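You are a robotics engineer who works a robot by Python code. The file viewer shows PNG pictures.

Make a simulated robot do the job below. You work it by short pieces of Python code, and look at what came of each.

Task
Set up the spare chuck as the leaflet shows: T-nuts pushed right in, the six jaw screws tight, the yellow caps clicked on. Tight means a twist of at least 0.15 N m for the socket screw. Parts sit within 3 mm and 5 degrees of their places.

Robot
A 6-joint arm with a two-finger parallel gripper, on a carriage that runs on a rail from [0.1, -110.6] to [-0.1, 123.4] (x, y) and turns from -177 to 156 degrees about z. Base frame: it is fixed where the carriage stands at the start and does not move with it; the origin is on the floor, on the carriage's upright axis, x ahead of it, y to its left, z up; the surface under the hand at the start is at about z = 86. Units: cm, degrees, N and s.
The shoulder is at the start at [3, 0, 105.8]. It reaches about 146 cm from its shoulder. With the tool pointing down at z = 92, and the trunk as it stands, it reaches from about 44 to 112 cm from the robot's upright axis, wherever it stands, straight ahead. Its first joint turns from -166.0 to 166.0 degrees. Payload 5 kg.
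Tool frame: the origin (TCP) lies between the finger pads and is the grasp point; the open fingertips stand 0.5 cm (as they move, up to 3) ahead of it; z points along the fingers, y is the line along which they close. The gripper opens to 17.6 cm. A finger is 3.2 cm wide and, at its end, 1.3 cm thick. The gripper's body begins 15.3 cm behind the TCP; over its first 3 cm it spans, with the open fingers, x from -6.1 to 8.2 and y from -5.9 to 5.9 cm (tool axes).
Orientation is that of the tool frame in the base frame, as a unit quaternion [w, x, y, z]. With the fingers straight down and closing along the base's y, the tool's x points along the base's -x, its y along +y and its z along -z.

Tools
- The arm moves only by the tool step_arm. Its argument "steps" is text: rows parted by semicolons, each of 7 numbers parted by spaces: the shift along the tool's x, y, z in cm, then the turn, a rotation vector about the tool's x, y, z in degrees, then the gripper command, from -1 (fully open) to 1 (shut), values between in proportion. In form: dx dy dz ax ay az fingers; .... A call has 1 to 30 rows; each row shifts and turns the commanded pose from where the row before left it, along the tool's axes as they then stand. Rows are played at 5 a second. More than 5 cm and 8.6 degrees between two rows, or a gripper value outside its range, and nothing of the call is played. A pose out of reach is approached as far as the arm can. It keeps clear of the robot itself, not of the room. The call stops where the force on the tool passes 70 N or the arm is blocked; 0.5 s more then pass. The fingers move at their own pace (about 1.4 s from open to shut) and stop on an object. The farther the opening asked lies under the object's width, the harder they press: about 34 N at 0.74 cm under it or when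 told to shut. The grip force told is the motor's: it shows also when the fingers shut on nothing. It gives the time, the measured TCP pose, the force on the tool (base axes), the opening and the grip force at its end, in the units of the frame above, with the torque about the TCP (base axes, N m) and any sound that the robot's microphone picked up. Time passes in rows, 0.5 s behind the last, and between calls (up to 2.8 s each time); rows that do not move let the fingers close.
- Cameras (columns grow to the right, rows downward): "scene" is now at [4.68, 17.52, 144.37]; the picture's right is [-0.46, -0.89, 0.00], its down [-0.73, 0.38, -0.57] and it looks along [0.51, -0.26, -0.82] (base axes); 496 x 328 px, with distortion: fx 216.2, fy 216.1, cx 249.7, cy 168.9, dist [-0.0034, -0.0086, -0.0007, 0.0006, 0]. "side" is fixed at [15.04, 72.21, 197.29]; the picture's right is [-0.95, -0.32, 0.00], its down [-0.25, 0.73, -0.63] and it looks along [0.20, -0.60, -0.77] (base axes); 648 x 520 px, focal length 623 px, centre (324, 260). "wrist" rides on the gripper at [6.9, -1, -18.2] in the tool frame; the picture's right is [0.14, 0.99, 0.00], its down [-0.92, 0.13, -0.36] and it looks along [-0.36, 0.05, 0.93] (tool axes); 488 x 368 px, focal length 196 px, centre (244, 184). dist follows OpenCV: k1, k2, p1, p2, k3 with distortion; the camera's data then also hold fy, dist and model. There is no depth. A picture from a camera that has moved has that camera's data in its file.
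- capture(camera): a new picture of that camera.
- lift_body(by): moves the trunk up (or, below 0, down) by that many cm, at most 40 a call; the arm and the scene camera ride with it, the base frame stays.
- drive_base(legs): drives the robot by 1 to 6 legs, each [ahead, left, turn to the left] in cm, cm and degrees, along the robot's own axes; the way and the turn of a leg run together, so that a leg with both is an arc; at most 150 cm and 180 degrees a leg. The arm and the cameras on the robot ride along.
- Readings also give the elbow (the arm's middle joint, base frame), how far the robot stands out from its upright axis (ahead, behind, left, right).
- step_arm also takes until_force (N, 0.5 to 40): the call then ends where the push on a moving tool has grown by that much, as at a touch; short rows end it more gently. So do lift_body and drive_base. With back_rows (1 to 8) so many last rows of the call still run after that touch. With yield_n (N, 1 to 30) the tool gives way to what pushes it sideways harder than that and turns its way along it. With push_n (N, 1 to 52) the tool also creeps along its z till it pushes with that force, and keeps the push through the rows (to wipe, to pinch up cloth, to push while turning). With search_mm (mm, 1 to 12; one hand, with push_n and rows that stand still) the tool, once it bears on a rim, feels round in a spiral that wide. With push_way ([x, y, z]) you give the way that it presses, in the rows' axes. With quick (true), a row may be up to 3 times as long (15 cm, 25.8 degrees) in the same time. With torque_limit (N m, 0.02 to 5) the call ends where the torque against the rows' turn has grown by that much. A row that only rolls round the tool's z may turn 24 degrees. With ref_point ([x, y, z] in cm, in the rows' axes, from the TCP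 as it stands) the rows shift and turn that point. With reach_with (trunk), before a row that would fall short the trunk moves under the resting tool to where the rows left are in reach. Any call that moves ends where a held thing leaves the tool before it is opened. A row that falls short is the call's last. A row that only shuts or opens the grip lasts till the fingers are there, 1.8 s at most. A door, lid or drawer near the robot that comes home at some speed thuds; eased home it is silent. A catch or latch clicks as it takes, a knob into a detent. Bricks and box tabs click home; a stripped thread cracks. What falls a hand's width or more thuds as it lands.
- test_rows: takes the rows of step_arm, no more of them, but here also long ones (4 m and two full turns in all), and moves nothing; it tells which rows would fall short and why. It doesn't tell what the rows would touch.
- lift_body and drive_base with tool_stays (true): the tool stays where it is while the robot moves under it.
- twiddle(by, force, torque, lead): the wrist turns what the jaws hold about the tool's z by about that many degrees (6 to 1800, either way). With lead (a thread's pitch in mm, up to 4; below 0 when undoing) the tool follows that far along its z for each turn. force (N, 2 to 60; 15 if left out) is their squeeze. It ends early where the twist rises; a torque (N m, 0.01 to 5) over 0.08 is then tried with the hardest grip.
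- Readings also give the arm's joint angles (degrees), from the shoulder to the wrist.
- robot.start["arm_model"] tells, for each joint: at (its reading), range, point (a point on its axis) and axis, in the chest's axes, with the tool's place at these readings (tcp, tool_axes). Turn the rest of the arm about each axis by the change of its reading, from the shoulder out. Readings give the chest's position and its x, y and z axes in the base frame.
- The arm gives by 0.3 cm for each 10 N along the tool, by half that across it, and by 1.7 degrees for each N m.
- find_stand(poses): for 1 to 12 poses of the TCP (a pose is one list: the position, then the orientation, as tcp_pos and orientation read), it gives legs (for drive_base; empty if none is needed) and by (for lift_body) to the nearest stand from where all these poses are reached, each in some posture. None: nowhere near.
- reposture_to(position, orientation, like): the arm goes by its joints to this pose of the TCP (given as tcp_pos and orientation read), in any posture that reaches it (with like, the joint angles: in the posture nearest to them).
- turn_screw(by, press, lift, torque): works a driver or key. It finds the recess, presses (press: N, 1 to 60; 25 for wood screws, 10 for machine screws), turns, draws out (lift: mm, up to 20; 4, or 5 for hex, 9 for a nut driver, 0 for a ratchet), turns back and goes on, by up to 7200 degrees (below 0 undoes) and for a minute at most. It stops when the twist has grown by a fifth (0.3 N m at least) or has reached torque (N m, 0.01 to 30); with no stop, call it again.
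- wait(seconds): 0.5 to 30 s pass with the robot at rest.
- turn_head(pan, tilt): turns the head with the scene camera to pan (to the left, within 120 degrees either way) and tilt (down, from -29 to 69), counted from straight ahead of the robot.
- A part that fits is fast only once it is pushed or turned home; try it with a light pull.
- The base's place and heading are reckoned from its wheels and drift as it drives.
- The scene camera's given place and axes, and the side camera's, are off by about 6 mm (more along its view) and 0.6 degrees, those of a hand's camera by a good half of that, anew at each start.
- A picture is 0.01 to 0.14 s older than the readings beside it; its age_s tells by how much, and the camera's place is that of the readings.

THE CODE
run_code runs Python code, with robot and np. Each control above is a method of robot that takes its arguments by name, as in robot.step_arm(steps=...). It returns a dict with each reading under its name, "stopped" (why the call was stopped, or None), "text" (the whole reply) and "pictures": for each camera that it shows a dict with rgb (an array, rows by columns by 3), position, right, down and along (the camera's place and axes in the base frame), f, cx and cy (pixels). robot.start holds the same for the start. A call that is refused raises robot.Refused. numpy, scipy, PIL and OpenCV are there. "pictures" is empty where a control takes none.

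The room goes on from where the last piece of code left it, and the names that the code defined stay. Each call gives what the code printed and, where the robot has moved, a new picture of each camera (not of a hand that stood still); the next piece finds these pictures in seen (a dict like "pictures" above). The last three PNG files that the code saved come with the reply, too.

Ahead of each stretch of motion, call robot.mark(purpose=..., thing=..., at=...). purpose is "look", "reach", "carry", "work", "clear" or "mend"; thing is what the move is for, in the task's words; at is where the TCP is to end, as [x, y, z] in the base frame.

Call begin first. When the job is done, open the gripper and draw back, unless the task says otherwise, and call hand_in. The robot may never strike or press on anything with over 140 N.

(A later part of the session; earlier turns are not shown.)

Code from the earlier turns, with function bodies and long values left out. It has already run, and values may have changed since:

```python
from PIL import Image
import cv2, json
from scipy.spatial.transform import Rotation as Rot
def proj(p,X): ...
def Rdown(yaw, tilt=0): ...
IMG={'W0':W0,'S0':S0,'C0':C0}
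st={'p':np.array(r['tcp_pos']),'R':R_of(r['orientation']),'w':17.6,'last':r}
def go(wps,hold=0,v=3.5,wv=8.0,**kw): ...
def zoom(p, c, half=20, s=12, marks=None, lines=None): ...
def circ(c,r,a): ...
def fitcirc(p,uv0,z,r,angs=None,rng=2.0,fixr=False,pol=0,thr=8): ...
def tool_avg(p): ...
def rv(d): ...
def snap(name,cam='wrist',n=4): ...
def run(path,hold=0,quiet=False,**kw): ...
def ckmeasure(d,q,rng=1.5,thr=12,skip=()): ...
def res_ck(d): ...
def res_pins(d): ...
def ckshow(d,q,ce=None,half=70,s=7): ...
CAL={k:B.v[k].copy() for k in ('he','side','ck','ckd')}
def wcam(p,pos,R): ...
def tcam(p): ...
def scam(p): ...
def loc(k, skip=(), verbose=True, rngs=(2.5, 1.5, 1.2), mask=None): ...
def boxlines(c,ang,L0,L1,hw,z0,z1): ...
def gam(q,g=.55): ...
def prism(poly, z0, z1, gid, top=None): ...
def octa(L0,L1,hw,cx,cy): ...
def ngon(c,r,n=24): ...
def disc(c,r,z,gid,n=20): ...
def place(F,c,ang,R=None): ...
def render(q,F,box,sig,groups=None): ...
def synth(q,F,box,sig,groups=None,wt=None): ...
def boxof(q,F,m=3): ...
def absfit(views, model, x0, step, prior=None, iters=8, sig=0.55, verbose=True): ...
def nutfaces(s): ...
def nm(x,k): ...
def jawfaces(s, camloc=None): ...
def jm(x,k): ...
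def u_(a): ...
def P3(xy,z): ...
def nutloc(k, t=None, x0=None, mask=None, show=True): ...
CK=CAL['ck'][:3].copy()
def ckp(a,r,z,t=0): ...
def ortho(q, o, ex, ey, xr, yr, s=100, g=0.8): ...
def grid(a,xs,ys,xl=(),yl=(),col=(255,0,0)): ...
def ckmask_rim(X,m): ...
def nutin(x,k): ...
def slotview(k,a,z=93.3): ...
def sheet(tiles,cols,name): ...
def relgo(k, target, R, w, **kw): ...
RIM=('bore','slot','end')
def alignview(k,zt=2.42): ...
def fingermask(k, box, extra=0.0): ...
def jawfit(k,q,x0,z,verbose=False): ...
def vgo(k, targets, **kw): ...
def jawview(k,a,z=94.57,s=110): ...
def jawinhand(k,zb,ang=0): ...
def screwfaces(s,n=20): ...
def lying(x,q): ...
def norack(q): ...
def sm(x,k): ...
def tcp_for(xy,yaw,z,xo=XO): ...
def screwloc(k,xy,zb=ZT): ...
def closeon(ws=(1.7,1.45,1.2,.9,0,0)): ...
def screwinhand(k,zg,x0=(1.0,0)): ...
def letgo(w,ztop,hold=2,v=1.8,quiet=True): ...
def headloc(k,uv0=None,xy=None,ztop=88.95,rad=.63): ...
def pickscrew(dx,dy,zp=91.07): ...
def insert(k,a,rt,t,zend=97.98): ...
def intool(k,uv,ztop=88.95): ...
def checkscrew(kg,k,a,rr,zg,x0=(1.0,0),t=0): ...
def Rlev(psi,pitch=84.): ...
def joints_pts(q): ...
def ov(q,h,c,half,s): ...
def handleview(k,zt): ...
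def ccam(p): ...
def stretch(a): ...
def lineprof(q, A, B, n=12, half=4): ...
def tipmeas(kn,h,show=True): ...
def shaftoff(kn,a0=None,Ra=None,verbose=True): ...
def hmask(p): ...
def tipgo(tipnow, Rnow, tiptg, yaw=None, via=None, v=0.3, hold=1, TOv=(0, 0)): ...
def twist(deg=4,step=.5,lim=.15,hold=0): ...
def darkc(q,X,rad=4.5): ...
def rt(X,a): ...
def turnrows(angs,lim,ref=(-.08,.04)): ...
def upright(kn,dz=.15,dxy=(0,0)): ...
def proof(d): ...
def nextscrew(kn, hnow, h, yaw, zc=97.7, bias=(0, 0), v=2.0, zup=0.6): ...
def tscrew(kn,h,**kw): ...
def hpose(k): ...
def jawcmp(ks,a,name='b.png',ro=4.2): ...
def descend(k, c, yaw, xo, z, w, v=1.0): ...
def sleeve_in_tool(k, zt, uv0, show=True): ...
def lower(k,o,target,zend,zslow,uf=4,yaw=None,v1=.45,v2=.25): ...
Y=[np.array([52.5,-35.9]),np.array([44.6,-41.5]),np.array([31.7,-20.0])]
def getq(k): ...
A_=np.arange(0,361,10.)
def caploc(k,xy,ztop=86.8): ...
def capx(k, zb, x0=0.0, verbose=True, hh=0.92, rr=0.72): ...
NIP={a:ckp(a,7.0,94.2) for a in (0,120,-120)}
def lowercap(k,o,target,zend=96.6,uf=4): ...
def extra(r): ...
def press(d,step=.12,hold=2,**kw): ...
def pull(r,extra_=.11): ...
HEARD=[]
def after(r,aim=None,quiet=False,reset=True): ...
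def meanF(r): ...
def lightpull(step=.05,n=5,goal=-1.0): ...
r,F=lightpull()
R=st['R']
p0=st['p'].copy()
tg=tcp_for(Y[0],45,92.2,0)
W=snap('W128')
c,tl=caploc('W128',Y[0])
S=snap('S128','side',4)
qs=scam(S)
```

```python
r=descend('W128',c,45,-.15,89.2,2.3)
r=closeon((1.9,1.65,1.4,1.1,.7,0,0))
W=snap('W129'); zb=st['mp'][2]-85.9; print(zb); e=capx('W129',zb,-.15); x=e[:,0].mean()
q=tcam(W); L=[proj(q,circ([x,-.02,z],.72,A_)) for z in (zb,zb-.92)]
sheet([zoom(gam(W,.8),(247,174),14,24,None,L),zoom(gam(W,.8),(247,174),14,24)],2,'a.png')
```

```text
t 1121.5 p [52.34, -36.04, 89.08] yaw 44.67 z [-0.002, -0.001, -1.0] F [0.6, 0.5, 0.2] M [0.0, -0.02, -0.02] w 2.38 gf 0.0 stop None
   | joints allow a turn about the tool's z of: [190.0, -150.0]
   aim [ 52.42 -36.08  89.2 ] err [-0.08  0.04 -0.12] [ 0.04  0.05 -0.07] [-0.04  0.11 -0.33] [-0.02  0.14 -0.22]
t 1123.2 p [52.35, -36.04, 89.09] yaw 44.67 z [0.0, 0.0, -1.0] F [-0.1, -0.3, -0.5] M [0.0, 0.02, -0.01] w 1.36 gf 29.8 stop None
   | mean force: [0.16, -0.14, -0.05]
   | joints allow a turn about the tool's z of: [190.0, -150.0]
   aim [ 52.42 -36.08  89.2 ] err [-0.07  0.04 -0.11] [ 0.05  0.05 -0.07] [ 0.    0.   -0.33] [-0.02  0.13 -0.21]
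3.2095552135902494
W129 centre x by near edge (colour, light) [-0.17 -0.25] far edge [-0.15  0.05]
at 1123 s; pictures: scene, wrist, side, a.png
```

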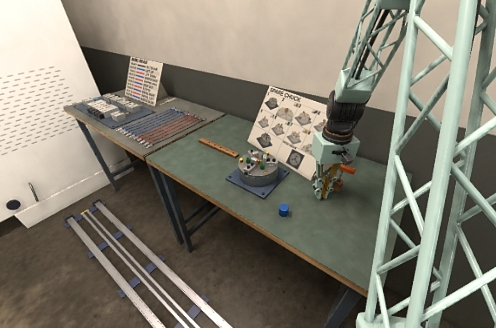

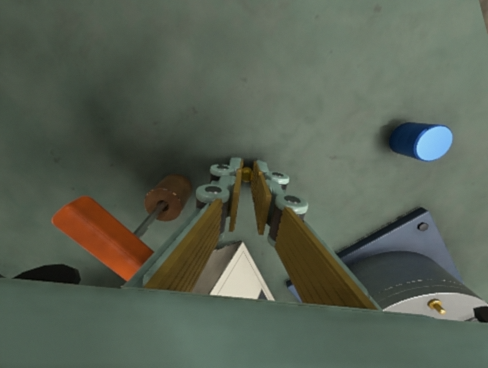

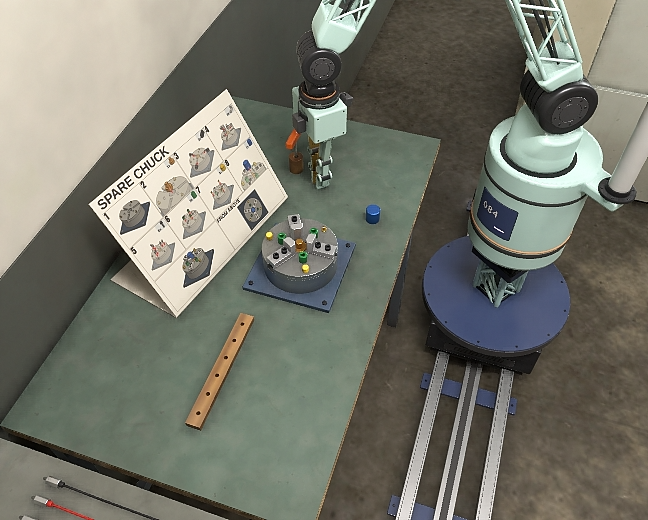

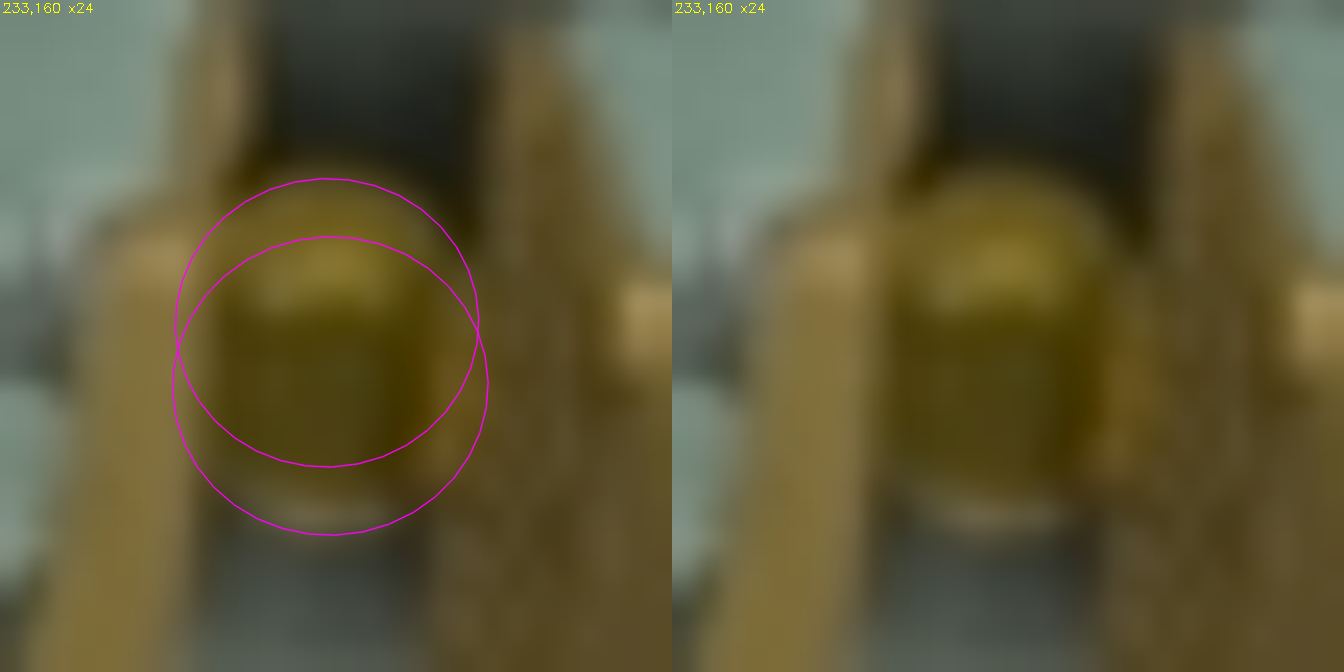

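```python
o=np.array([-.16,-.02,3.22])
tg=P3(NIP[-120],98.22)-Rdown(60).apply([o[0],o[1],0]); print(tg)
robot.mark(purpose='carry',thing='third yellow cap onto its nipple',at=[float(tg[0]),float(tg[1]),96.75])
st['p']=st['p']+[.05,.03,-.08]
p0=st['p'].copy()
r=go([(P3(p0,92.0),None,None,2.0),(p0+[-2.8,6.5,9.0],Rdown(52),None),((46,-19.5,100.2),Rdown(59),None),(P3(tg,99.6)+[.15,-.4,0],Rdown(60),None,2.2),(tg,None,None,1.0)],v=3.4,hold=1)
W=snap('W130'); loc('W130',skip=RIM)
a0,Ra=W['T']; b=a0+Ra.apply(o); print('bottom',b,'nip',NIP[-120],b-NIP[-120])
S=snap('S130','side',4); qs=scam(S)
sheet([zoom(gam(W,.8),(247,172),20,14,proj(W['q'],[NIP[-120]]),[proj(W['q'],circ(P3(NIP[-120],93.4),.6,A_))]),ckshow(CAL,W['q'],W['ce'],70,5),zoom(qs,proj(qs,NIP[-120])[0],20,15,proj(qs,[b,NIP[-120]]))],3,'a.png')
```

```text
[ 44.512 -15.738  98.22 ]
t 1126.2 p [44.46, -15.4, 98.11] yaw 59.75 z [0.0, 0.0, -1.0] F [0.1, -0.3, 0.0] M [-0.01, 0.0, 0.02] w 1.36 gf 30.3 stop None
   | joints allow a turn about the tool's z of: [180.0, -160.0]
   aim [ 44.51 -15.74  98.22] err [-0.05  0.34 -0.11] [-0.01  0.15  0.02] [ 0.    0.   -0.25] [-0.07  0.07 -0.29]
W130 pose [ 44.517 -15.679  98.186] e [ 0.034 -0.184  0.012 -0.006 -0.005 -0.003] n 55 med 0.09 vs cmd [ 0.005  0.058 -0.034] [-0.042  0.027 -0.275]
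bottom [ 44.613 -15.554  94.966] nip [ 44.61  -15.609  94.2  ] [0.004 0.056 0.766]
at 1126 s; pictures: scene, wrist, side, a.png
```

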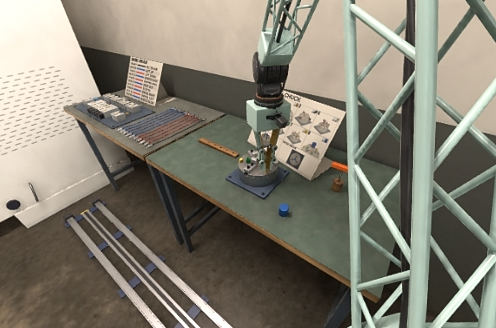

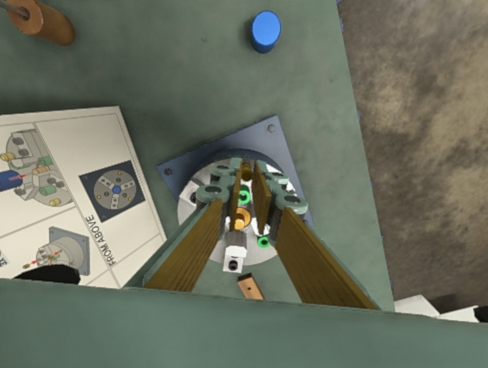

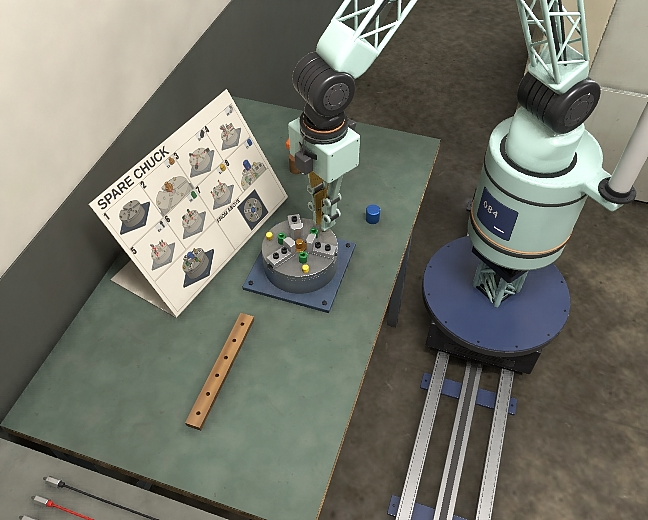

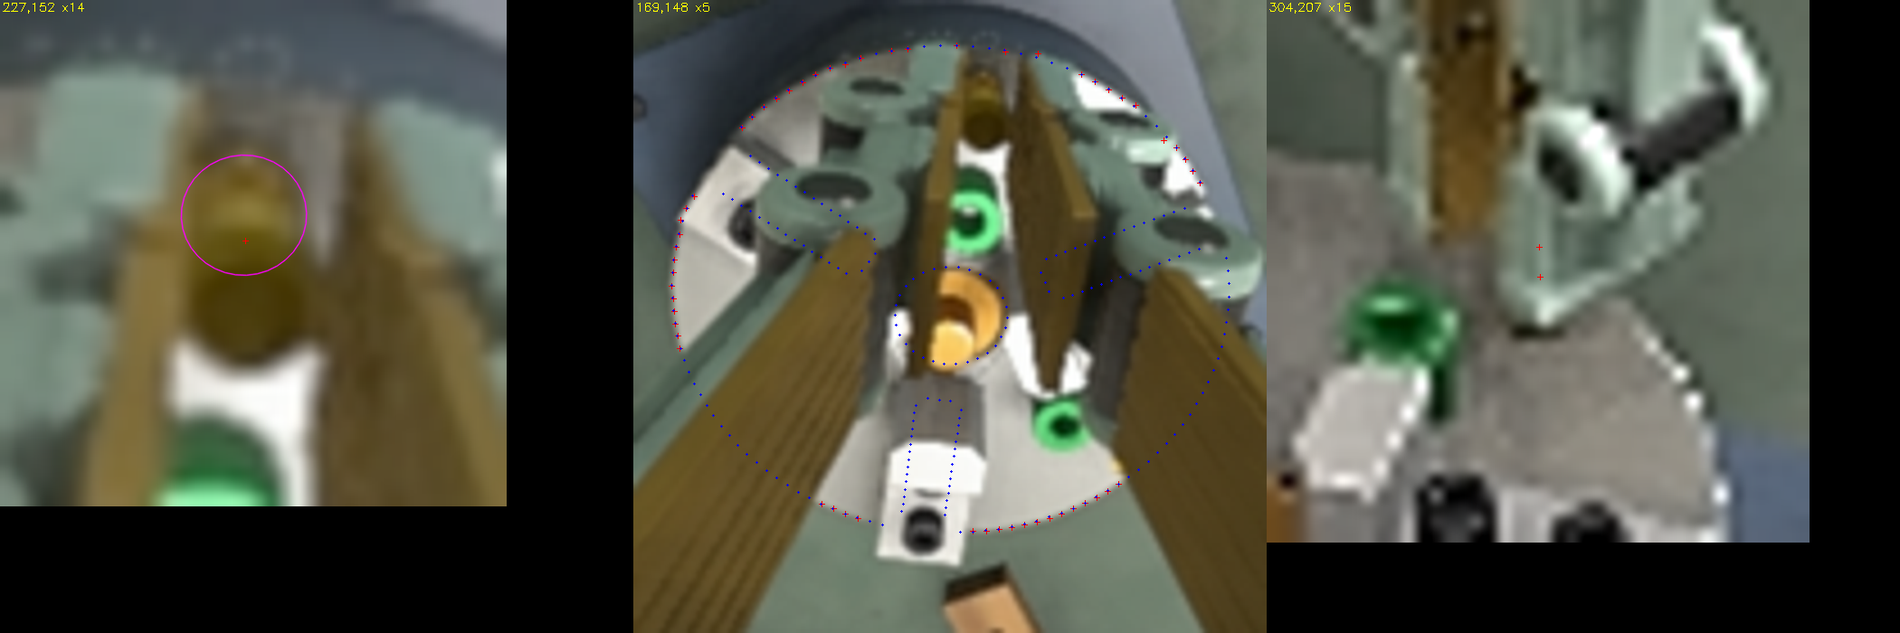

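```python
r=lowercap('W130',o,NIP[-120],zend=96.45)
zbot=st['mp'][2]-o[2]; print('bottom z',zbot)
if r['stopped'] and zbot<93.95:
    robot.mark(purpose='work',thing='third yellow cap: press until it clicks',at=[float(st['p'][0]),float(st['p'][1]),96.75])
    r=press(.6); print('bottom z',st['mp'][2]-o[2])
```

```text
shift [-0.004 -0.056  0.   ]
t 1128.8 p [44.45, -15.69, 97.14] yaw 59.75 z [0.0, 0.0, -1.0] F [-0.4, 0.5, 0.5] M [0.02, -0.01, -0.01] w 1.36 gf 30.0 stop stopped in row 10: the force on the tool changed by as much as was asked; the commanded pose now lies on the row's line, as far along as the tool got
   | joints allow a turn about the tool's z of: [180.0, -160.0]
   | stopped in row 10: the force on the tool changed by as much as was asked; the commanded pose now lies on the row's line, as far along as the tool got
   aim [ 44.51 -15.79  96.47] err [-0.06  0.1   0.67] [-0.01  0.12  0.51] [ 0.    0.   -0.25] [-0.11 -0.03 -0.17]
bottom z 93.83948111514289
   ** heard snap at 1130.3
t 1130.3 p [44.38, -15.75, 96.76] yaw 59.75 z [0.001, 0.003, -1.0] F [-3.9, 2.7, 12.8] M [0.03, 0.09, 0.0] w 1.36 gf 29.0 stop None
   | mean force: [-2.16, 1.63, 12.89]
   | joints allow a turn about the tool's z of: [180.0, -160.0]
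   | heard: snap
   aim [ 44.51 -15.79  96.46] err [-0.13  0.04  0.3 ] [0.05 0.13 0.36] [ 0.16 -0.04 -0.25] [ 0.07  0.02 -0.22]
[('heard', 'snap')]
bottom z 93.56867686398495
at 1130 s; pictures: scene, wrist, side
```

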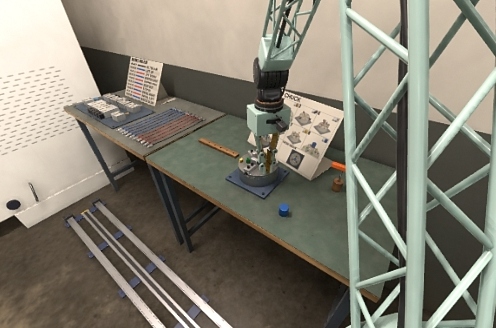

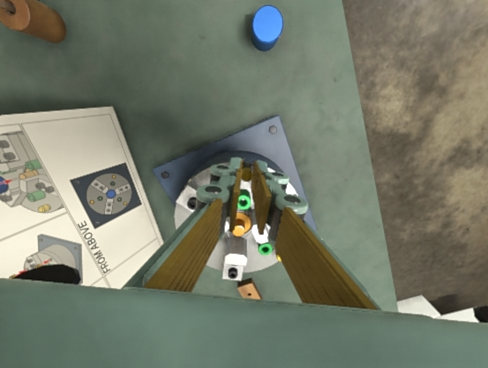

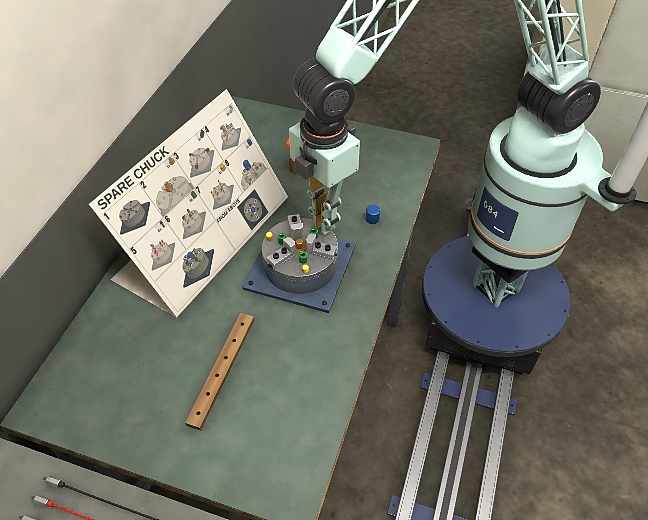

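```python
p0=st['p'].copy(); R=st['R']; d=np.array([-.035,.025,.5])
r=run([(p0+d*.5,R,0),(p0+d,R,0)],hold=3,quiet=True); F=meanF(r); print(st['p'],r['tcp_pos'],F)
if F[2]>-1.0: r,F=lightpull(.04,5)
if F[2]<-1.0 and not r.get('heard'):
    r=run([(st['p']-[0,0,.18],st['R'],0)],hold=2)
print(HEARD)
```

```text
[ 44.474 -15.768  96.959] [44.38, -15.74, 96.75] [ 2.4   1.91 -0.56]
cmd z 96.999 tcp [44.38, -15.73, 96.75] F [ 3.04  1.99 -2.83]
t 1133.0 p [44.38, -15.74, 96.76] yaw 59.75 z [0.001, 0.003, -1.0] F [1.2, 4.8, 2.9] M [0.09, 0.02, 0.0] w 1.36 gf 30.0 stop None
   | mean force: [0.66, 3.16, 2.32]
   | joints allow a turn about the tool's z of: [180.0, -160.0]
   aim [ 44.47 -15.77  96.82] err [-0.09  0.03 -0.06] [0.03 0.19 0.09] [ 0.16 -0.04 -0.25] [ 0.16  0.01 -0.23]
[(1097.3, 'snap'), (1130.3, 'snap')]
at 1133 s; pictures: scene, wrist, side
```

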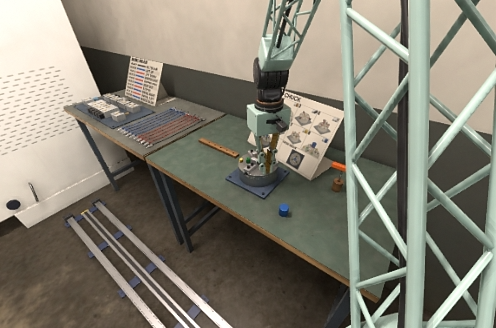

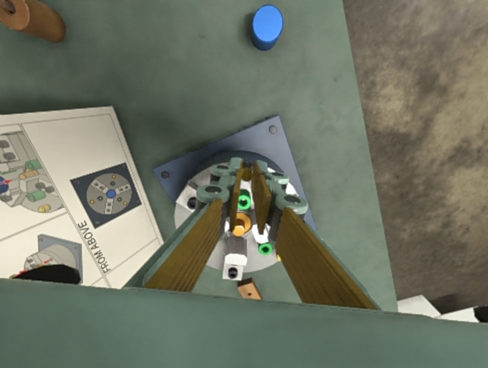

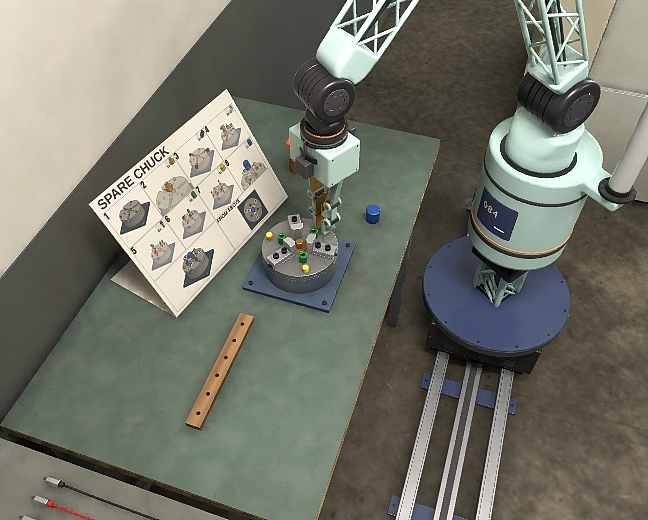

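```python
robot.mark(purpose='clear',thing='third yellow cap',at=[float(st['p'][0]),float(st['p'][1]),100.0])
p0=st['p'].copy()+[0,.03,0]
run([(p0,st['R'],1.8),(p0,st['R'],2.2),(p0,st['R'],2.3)],quiet=True)
go([(P3(p0,99.8),None,2.3)],v=1.8,quiet=True)
BL=np.array([36.73,-28.78])
tg=tcp_for(BL,30,94.6,0)
robot.mark(purpose='reach',thing='blue centre piece',at=[float(tg[0]),float(tg[1]),91.7])
r=go([((40.5,-22.5,100.0),Rdown(45),4.0),(tg+[.4,.7,2.4],Rdown(31),5.0),(tg,Rdown(30),5.0,1.5)],v=3.0,hold=1)
W=snap('W131'); W['T']=tool_avg(W); q=W['q']=wcam(W,*W['T'])
f=fitcirc(q,proj(q,P3(BL,89.43))[0],89.43,1.62,angs=30+np.arange(-100,101,10.),rng=2.5,thr=3); print(f['c'],f['r'],f['rms'],W['T'][1].inv().apply(f['c']-W['T'][0]))
S=snap('S131','side',4); qs=scam(S)
sheet([zoom(gam(W,.8),f['uv'],26,12,[f['uv']],[f['line'],proj(q,circ(P3(f['c'],85.9),f['r'],A_))]),zoom(qs,proj(qs,P3(CK,94))[0],42,8)],3,'a.png'); print(HEARD)
k='W126'; a1,xs,ys=ortho(IMG[k]['q'],P3(CK,96.8),u_(0),u_(90)*-1,(-3.6,3.6),(-3.6,3.6),110,1.6)
a2,xs,ys=ortho(IMG['W99']['q'],P3(CK,96.8),u_(0),u_(90)*-1,(-3.6,3.6),(-3.6,3.6),110,1.6)
a1=np.ascontiguousarray(a1);a2=np.ascontiguousarray(a2)
for a in (a1,a2): cv2.circle(a,(396,396),int(1.65*110),(255,0,255),1)
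sheet([a1,a2],2,'b.png')
t=[np.array(Image.fromarray(IMG['W118']['rgb']).crop((340,190,440,260)).resize((1000,700),Image.BICUBIC)),np.array(Image.fromarray(IMG['W110']['rgb']).crop((70,180,170,290)).resize((636,700),Image.BICUBIC))]
sheet(t,2,'c.png')
```

```text
t 1138.1 p [36.71, -28.73, 94.52] yaw 30.27 z [0.001, -0.002, -1.0] F [0.4, 0.1, 0.5] M [-0.02, 0.03, -0.01] w 4.87 gf 0.1 stop None
   | joints allow a turn about the tool's z of: [150.0, -180.0]
   aim [ 36.73 -28.78  94.6 ] err [-0.02  0.05 -0.08] [ 0.01  0.18 -0.05] [-0.11 -0.03  0.27] [-0.14 -0.13  0.21]
[ 36.712 -28.7    89.43 ] 1.5928504341024692 0.12799631771977688 [ 0.031 -0.011  5.106]
[(1097.3, 'snap'), (1130.3, 'snap')]
at 1138 s; pictures: scene, wrist, side, a.png, b.png, c.png
```

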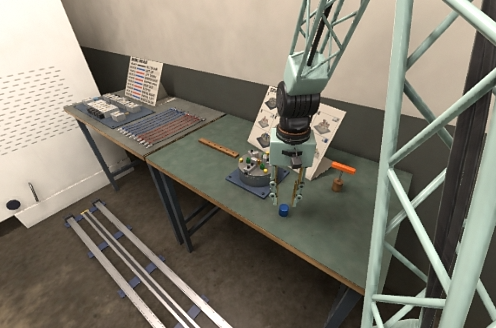

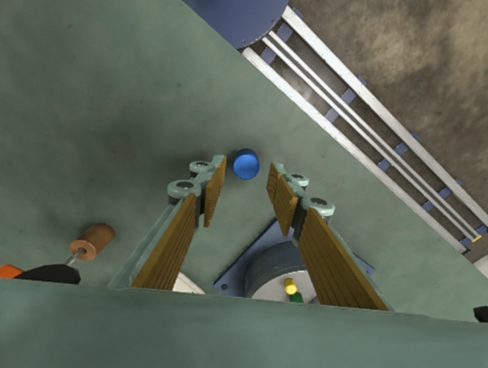

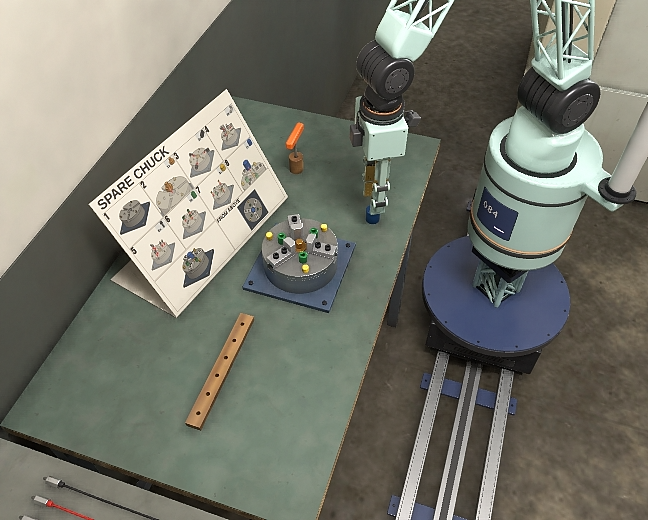

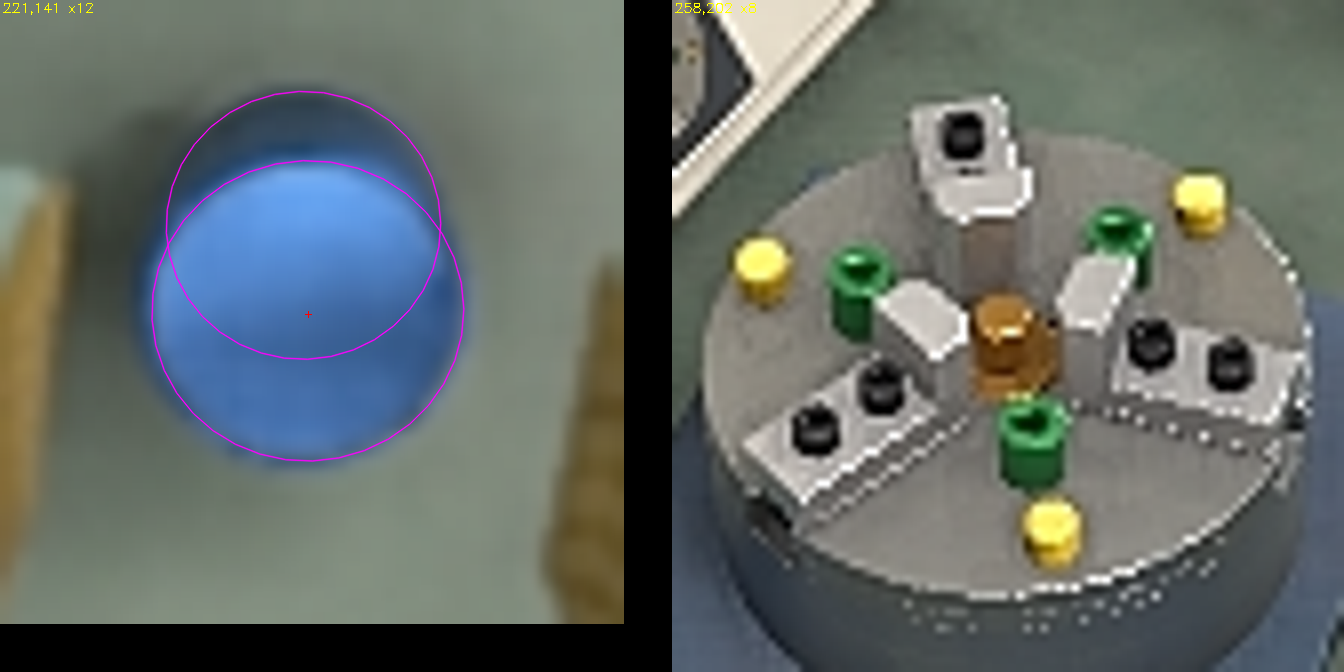

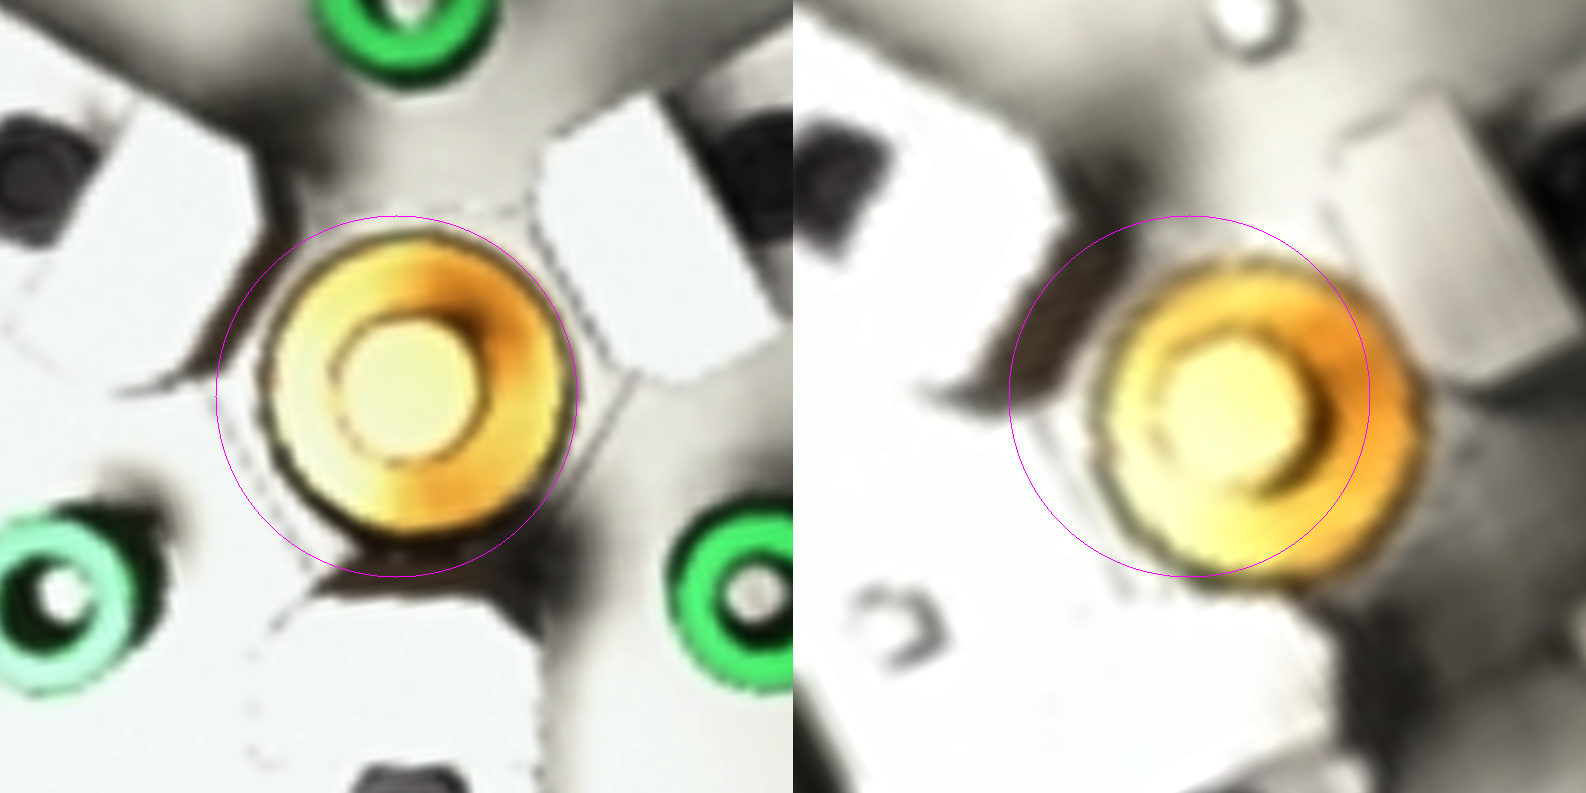

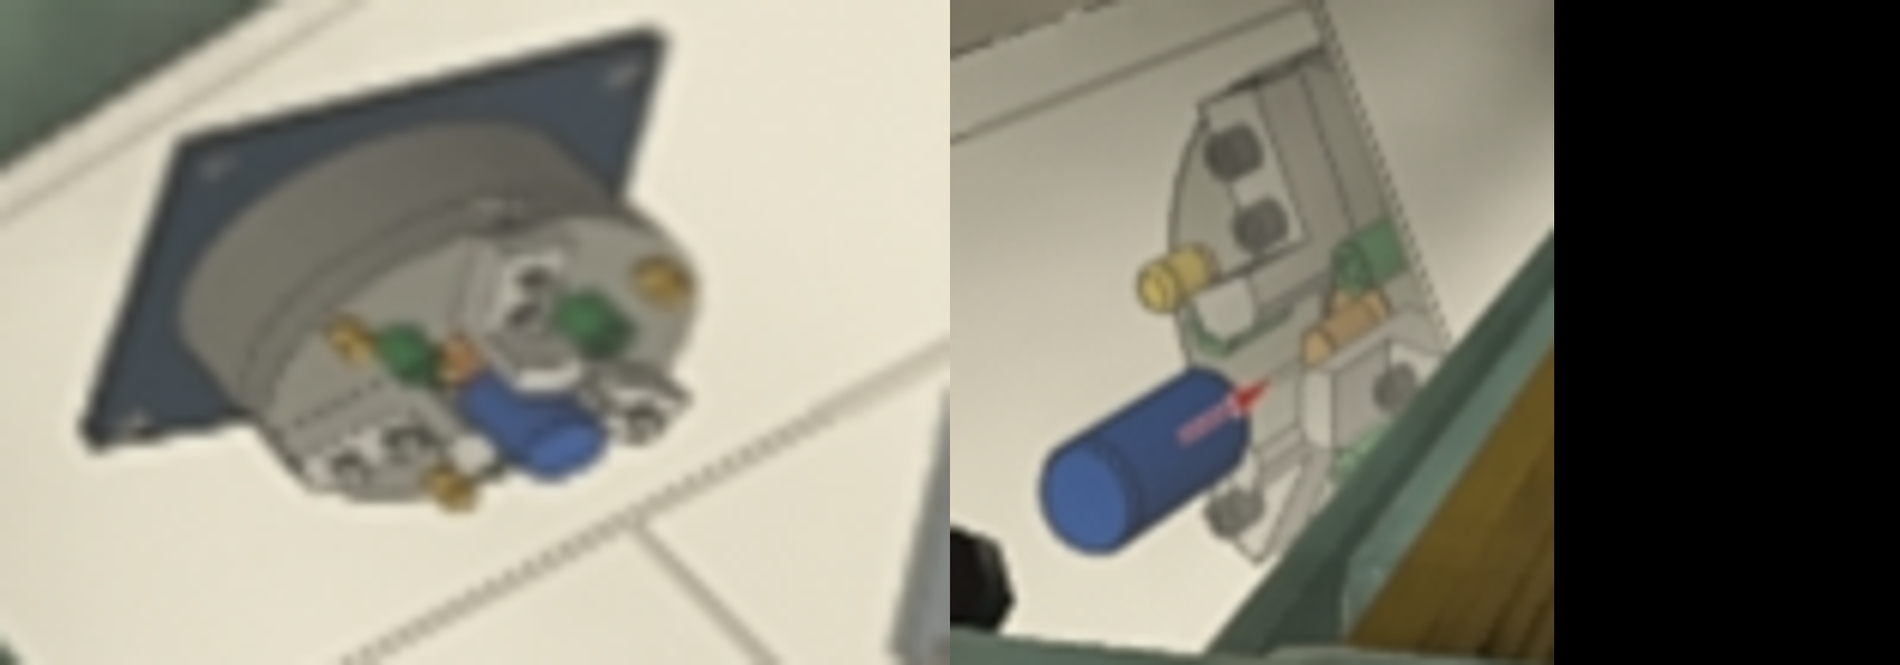

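```python
c=f['c']
r=descend('W131',c,30,0,91.65,4.2)
r=closeon((3.8,3.5,3.2,2.9,2.5,0,0))
W=snap('W132'); zt=st['mp'][2]-89.43; print(zt)
Rf=Rot.from_quat([0,1,0,0]); q=wcam(W,np.zeros(3),Rf)
g=fitcirc(q,proj(q,[0,0,-zt])[0],-zt,1.6,angs=np.r_[np.arange(-60,61,10.),np.arange(130,231,10.)],rng=2.5,thr=2); print(Rf.inv().apply(g['c']),g['r'],g['rms'],g['n'])
sheet([zoom(gam(W,.8),g['uv'],28,14,[g['uv']],[g['line'],proj(q,circ(g['c']-[0,0,3.53],1.65,A_))]),zoom(gam(W,.8),g['uv'],28,14)],2,'a.png')
```

```text
t 1139.4 p [36.64, -28.93, 91.63] yaw 29.77 z [0.003, -0.003, -1.0] F [0.4, 0.6, 0.2] M [0.03, -0.01, 0.02] w 4.2 gf 0.1 stop None
   | joints allow a turn about the tool's z of: [150.0, -180.0]
   aim [ 36.71 -28.7   91.65] err [-0.07 -0.23 -0.02] [ 0.02 -0.13 -0.02] [-0.19 -0.17 -0.23] [-0.22 -0.09 -0.34]
t 1141.6 p [36.63, -28.94, 91.66] yaw 29.77 z [0.003, -0.003, -1.0] F [-0.6, 0.2, -0.2] M [0.0, -0.01, 0.01] w 3.31 gf 32.0 stop None
   | mean force: [-0.18, -0.01, 0.03]
   | joints allow a turn about the tool's z of: [150.0, -180.0]
   aim [ 36.71 -28.7   91.65] err [-0.08 -0.24  0.01] [ 0.01 -0.14  0.01] [-0.19 -0.17 -0.23] [-0.2  -0.11 -0.34]
2.228000389853378
[-0.045 -0.04   2.228] 1.624664737401853 0.3946057800699408 24
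at 1142 s; pictures: scene, wrist, side, a.png
```

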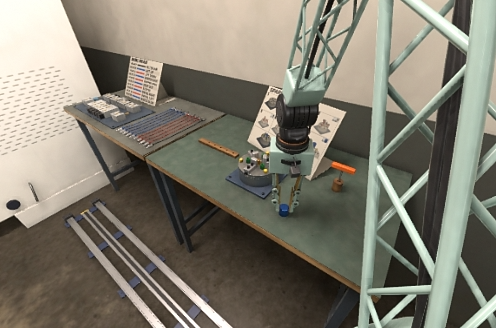

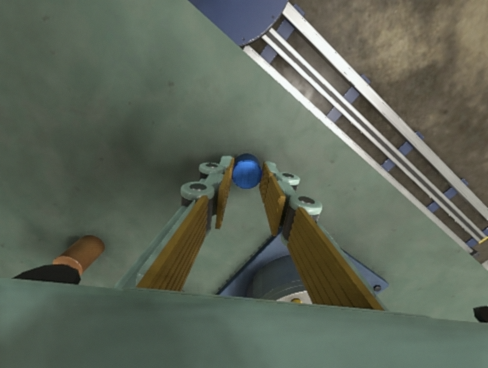

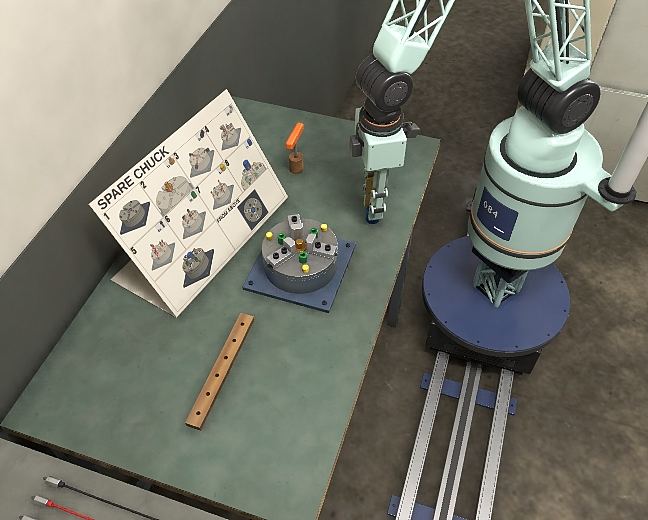

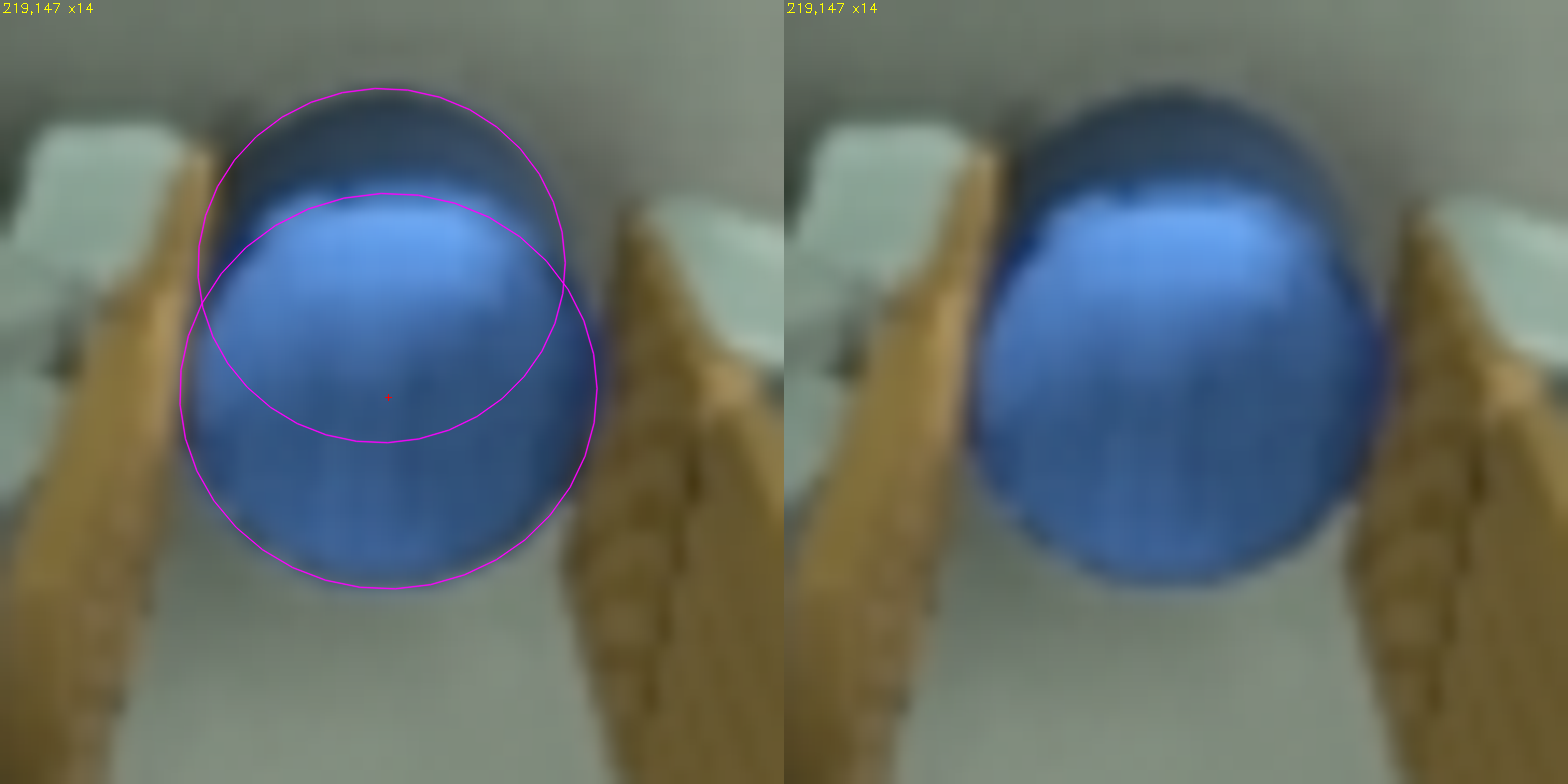

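```python
o=np.array([-.04,-.02,5.76])
tg=P3(CK,103.35)-Rdown(30).apply([o[0],o[1],0]); print(tg)
robot.mark(purpose='carry',thing='blue centre piece between the jaw noses',at=[float(tg[0]),float(tg[1]),100.6])
st['p']=st['p']+[.02,-.15,0]
p0=st['p'].copy()
r=go([(P3(p0,94.5),None,None,1.8),(p0+[3.2,5.2,10.5],None,None),((45.5,-14,104.6),None,None),(P3(tg,104.2)+[-.2,-.3,0],None,None,2.0),(tg,None,None,.9)],v=3.0,hold=2)
W=snap('W133'); loc('W133',skip=RIM)
q=wcam(W,np.zeros(3),Rf); g=fitcirc(q,g['uv'],-zt,1.6,angs=np.r_[np.arange(-60,61,10.),np.arange(130,231,10.)],rng=2.5,thr=2); print(Rf.inv().apply(g['c']),g['r'],g['rms'],g['n'])
a0,Ra=W['T']; b=a0+Ra.apply(o); print('bottom',b,b[:2]-CK)
S=snap('S133','side',4); qs=scam(S)
sheet([zoom(gam(W,.8),g['uv'],28,11,[g['uv']],[g['line'],proj(q,circ(g['c']-[0,0,3.53],1.65,A_))]),ckshow(CAL,W['q'],W['ce'],62,5),zoom(qs,proj(qs,P3(CK,97))[0],26,12,None,[proj(qs,circ(b,1.65,A_))])],3,'a.png')
```

```text
[ 48.065  -9.55  103.35 ]
t 1145.1 p [48.05, -9.61, 103.24] yaw 29.77 z [0.003, -0.003, -1.0] F [0.2, -1.0, -1.1] M [0.02, 0.0, 0.0] w 3.31 gf 31.6 stop None
   | mean force: [-0.13, 0.51, -0.84]
   | joints allow a turn about the tool's z of: [150.0, -190.0]
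   aim [ 48.07  -9.55 103.35] err [-0.02 -0.06 -0.11] [-0.02 -0.05 -0.09] [-0.19 -0.17 -0.23] [-0.34 -0.06 -0.34]
W133 pose [ 48.09   -9.543 103.287] e [ 0.044  0.064  0.037  0.006 -0.006  0.   ] n 76 med 0.09 vs cmd [ 0.025  0.006 -0.063] [-0.259 -0.122 -0.288]
[-0.058 -0.029  2.228] 1.5761282263378422 0.32896434383896167 23
Traceback (most recent call last):
  File "code170", line 9, in <module>
    a0,Ra=W['T']; b=a0+Ra.apply(o); print('bottom',b,b[:2]-CK)
                                                     ~~~~~^~~
ValueError: operands could not be broadcast together with shapes (2,) (3,)
at 1145 s; pictures: scene, wrist, side
```

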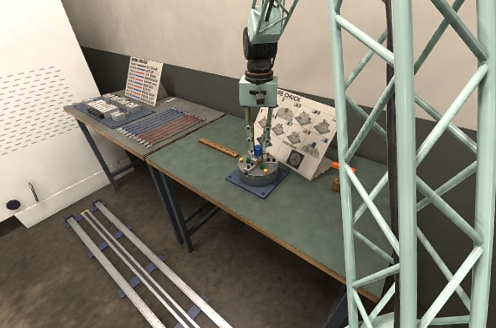

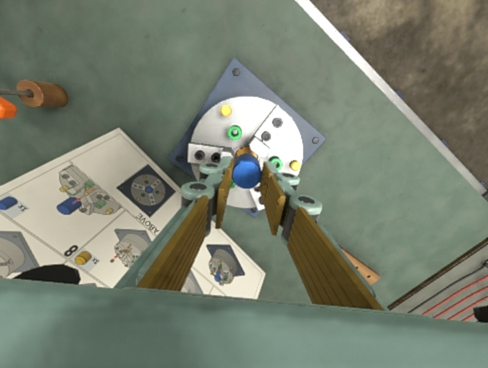

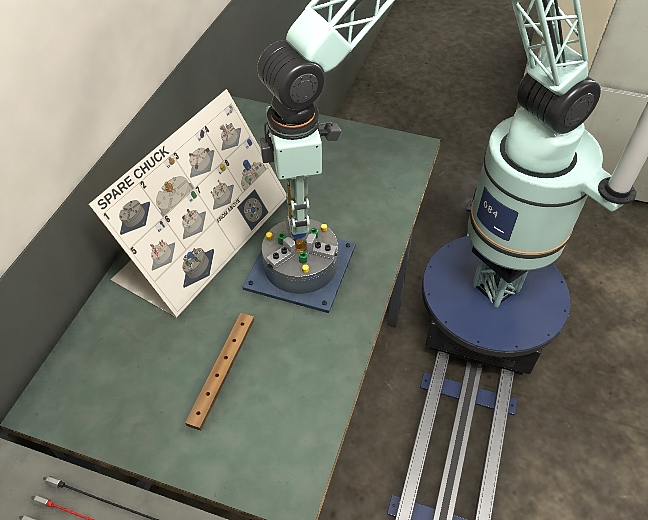

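```python
a0,Ra=W['T']; b=a0+Ra.apply([-.05,-.03,2.23]); d=np.r_[CK[:2]-b[:2],0]; print(d)
p0=st['p']+d; R=st['R']
zs=[103.1,102.8,102.55,102.3,102.0,101.6,101.25,101.0,100.85,100.7,100.55,100.4,100.25]
r=run([(P3(p0,z),R,0) for z in zs],until_force=4)
if r['stopped']: st['p']=P3(p0,st['p'][2]); st['R']=R
print('bottom z',st['mp'][2]-5.76)
W=snap('W134'); loc('W134',skip=RIM); S=snap('S134','side',4); qs=scam(S); C=snap('C134','scene',4); qc=ccam(C)
sheet([ckshow(CAL,W['q'],W['ce'],62,5),zoom(qs,proj(qs,P3(CK,96))[0],26,12),zoom(qc,proj(qc,P3(CK,96))[0],20,15)],3,'a.png')
```

```text
[-0.043  0.008  0.   ]
t 1148.1 p [48.04, -9.43, 100.64] yaw 29.77 z [0.003, -0.003, -1.0] F [-0.1, 0.4, 0.4] M [0.02, -0.02, 0.01] w 3.31 gf 31.9 stop stopped in row 12: the force on the tool changed by as much as was asked; the commanded pose now lies on the row's line, as far along as the tool got
   | joints allow a turn about the tool's z of: [150.0, -190.0]
   | stopped in row 12: the force on the tool changed by as much as was asked; the commanded pose now lies on the row's line, as far along as the tool got
   aim [ 48.02  -9.54 100.25] err [0.02 0.11 0.39] [0.16 0.01 0.38] [-0.19 -0.17 -0.23] [-0.05 -0.05 -0.27]
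bottom z 94.87544087883164
W134 pose [ 48.112  -9.542 100.66 ] e [ 0.001 -0.059  0.024 -0.004 -0.001  0.   ] n 73 med 0.1 vs cmd [ 0.09  -0.     0.024] [-0.126 -0.111 -0.251]
at 1148 s; pictures: scene, wrist, side, a.png
```

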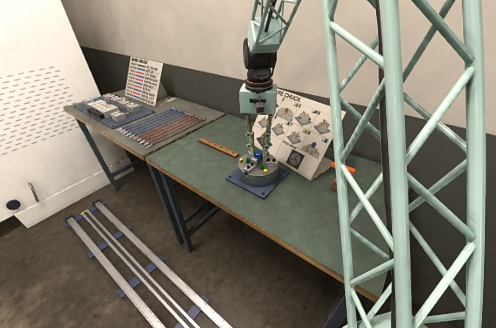

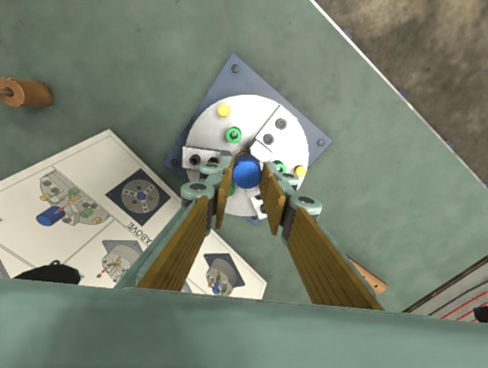

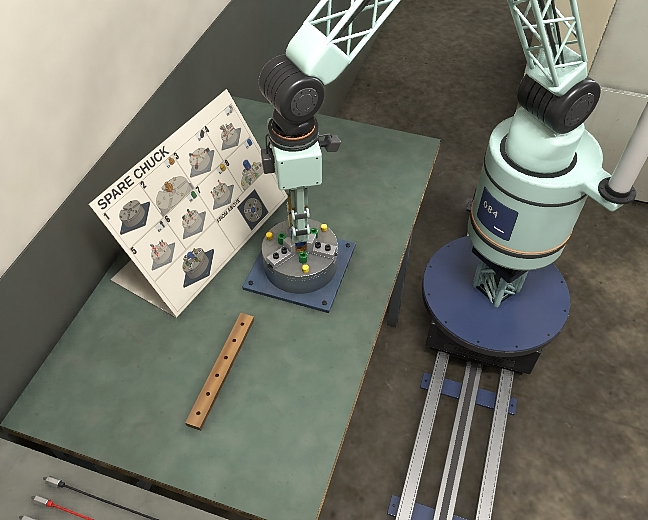

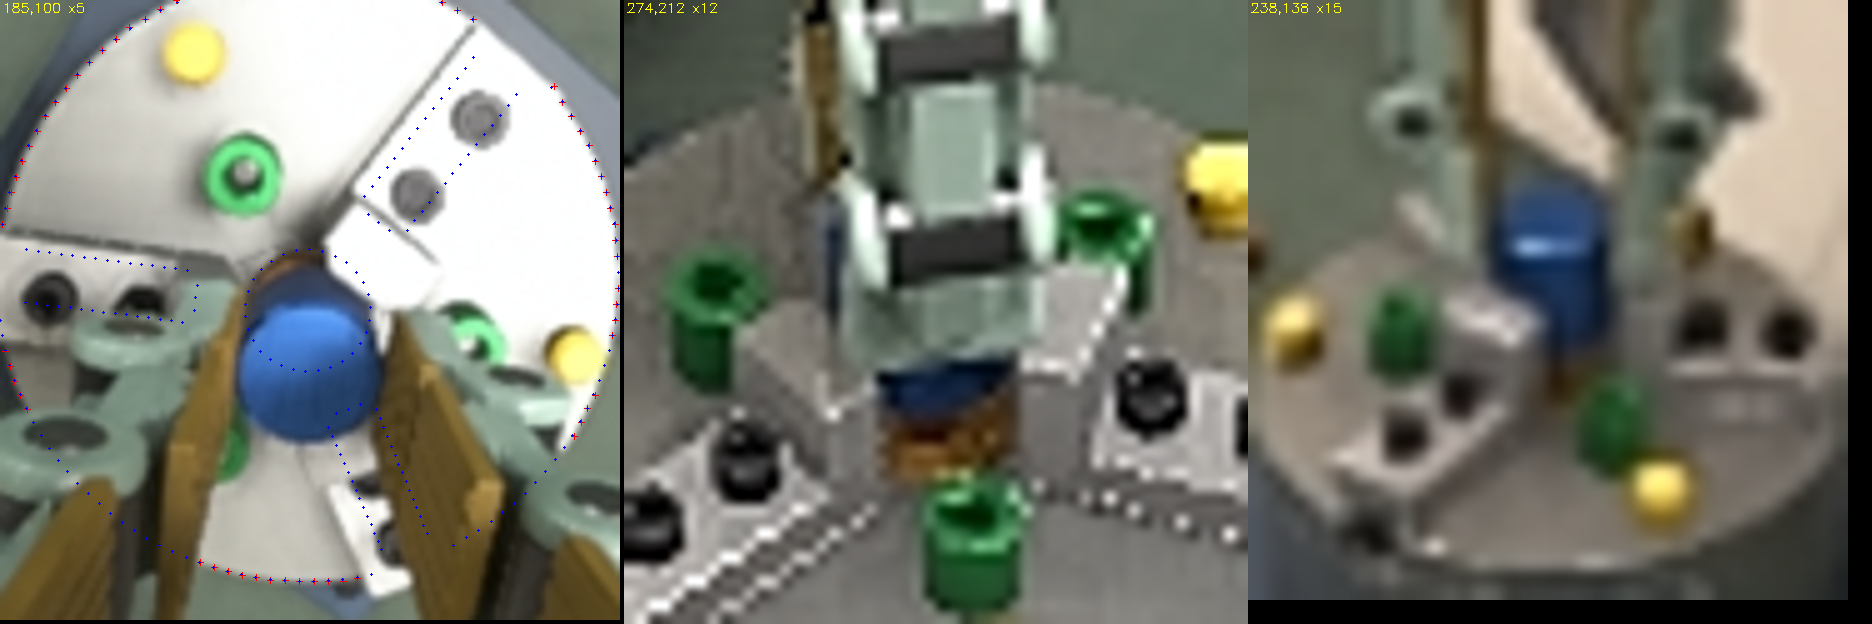

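```python
def up(k,box,s,rot=0):
    im=Image.fromarray(IMG[k]['rgb']).crop(box); im=im.resize((im.width*s,im.height*s),Image.BICUBIC); return np.array(im)
sheet([up('W119',(358,192,430,256),13),up('W126',(222,270,294,334),13) if False else up('W95',(318,108,372,172),13)],2,'a.png')
sheet([up('W84',(332,38,388,106),13),up('W89',(114,58,186,110),13)],2,'b.png')
```

```text
at 1148 s; pictures: a.png, b.png
```

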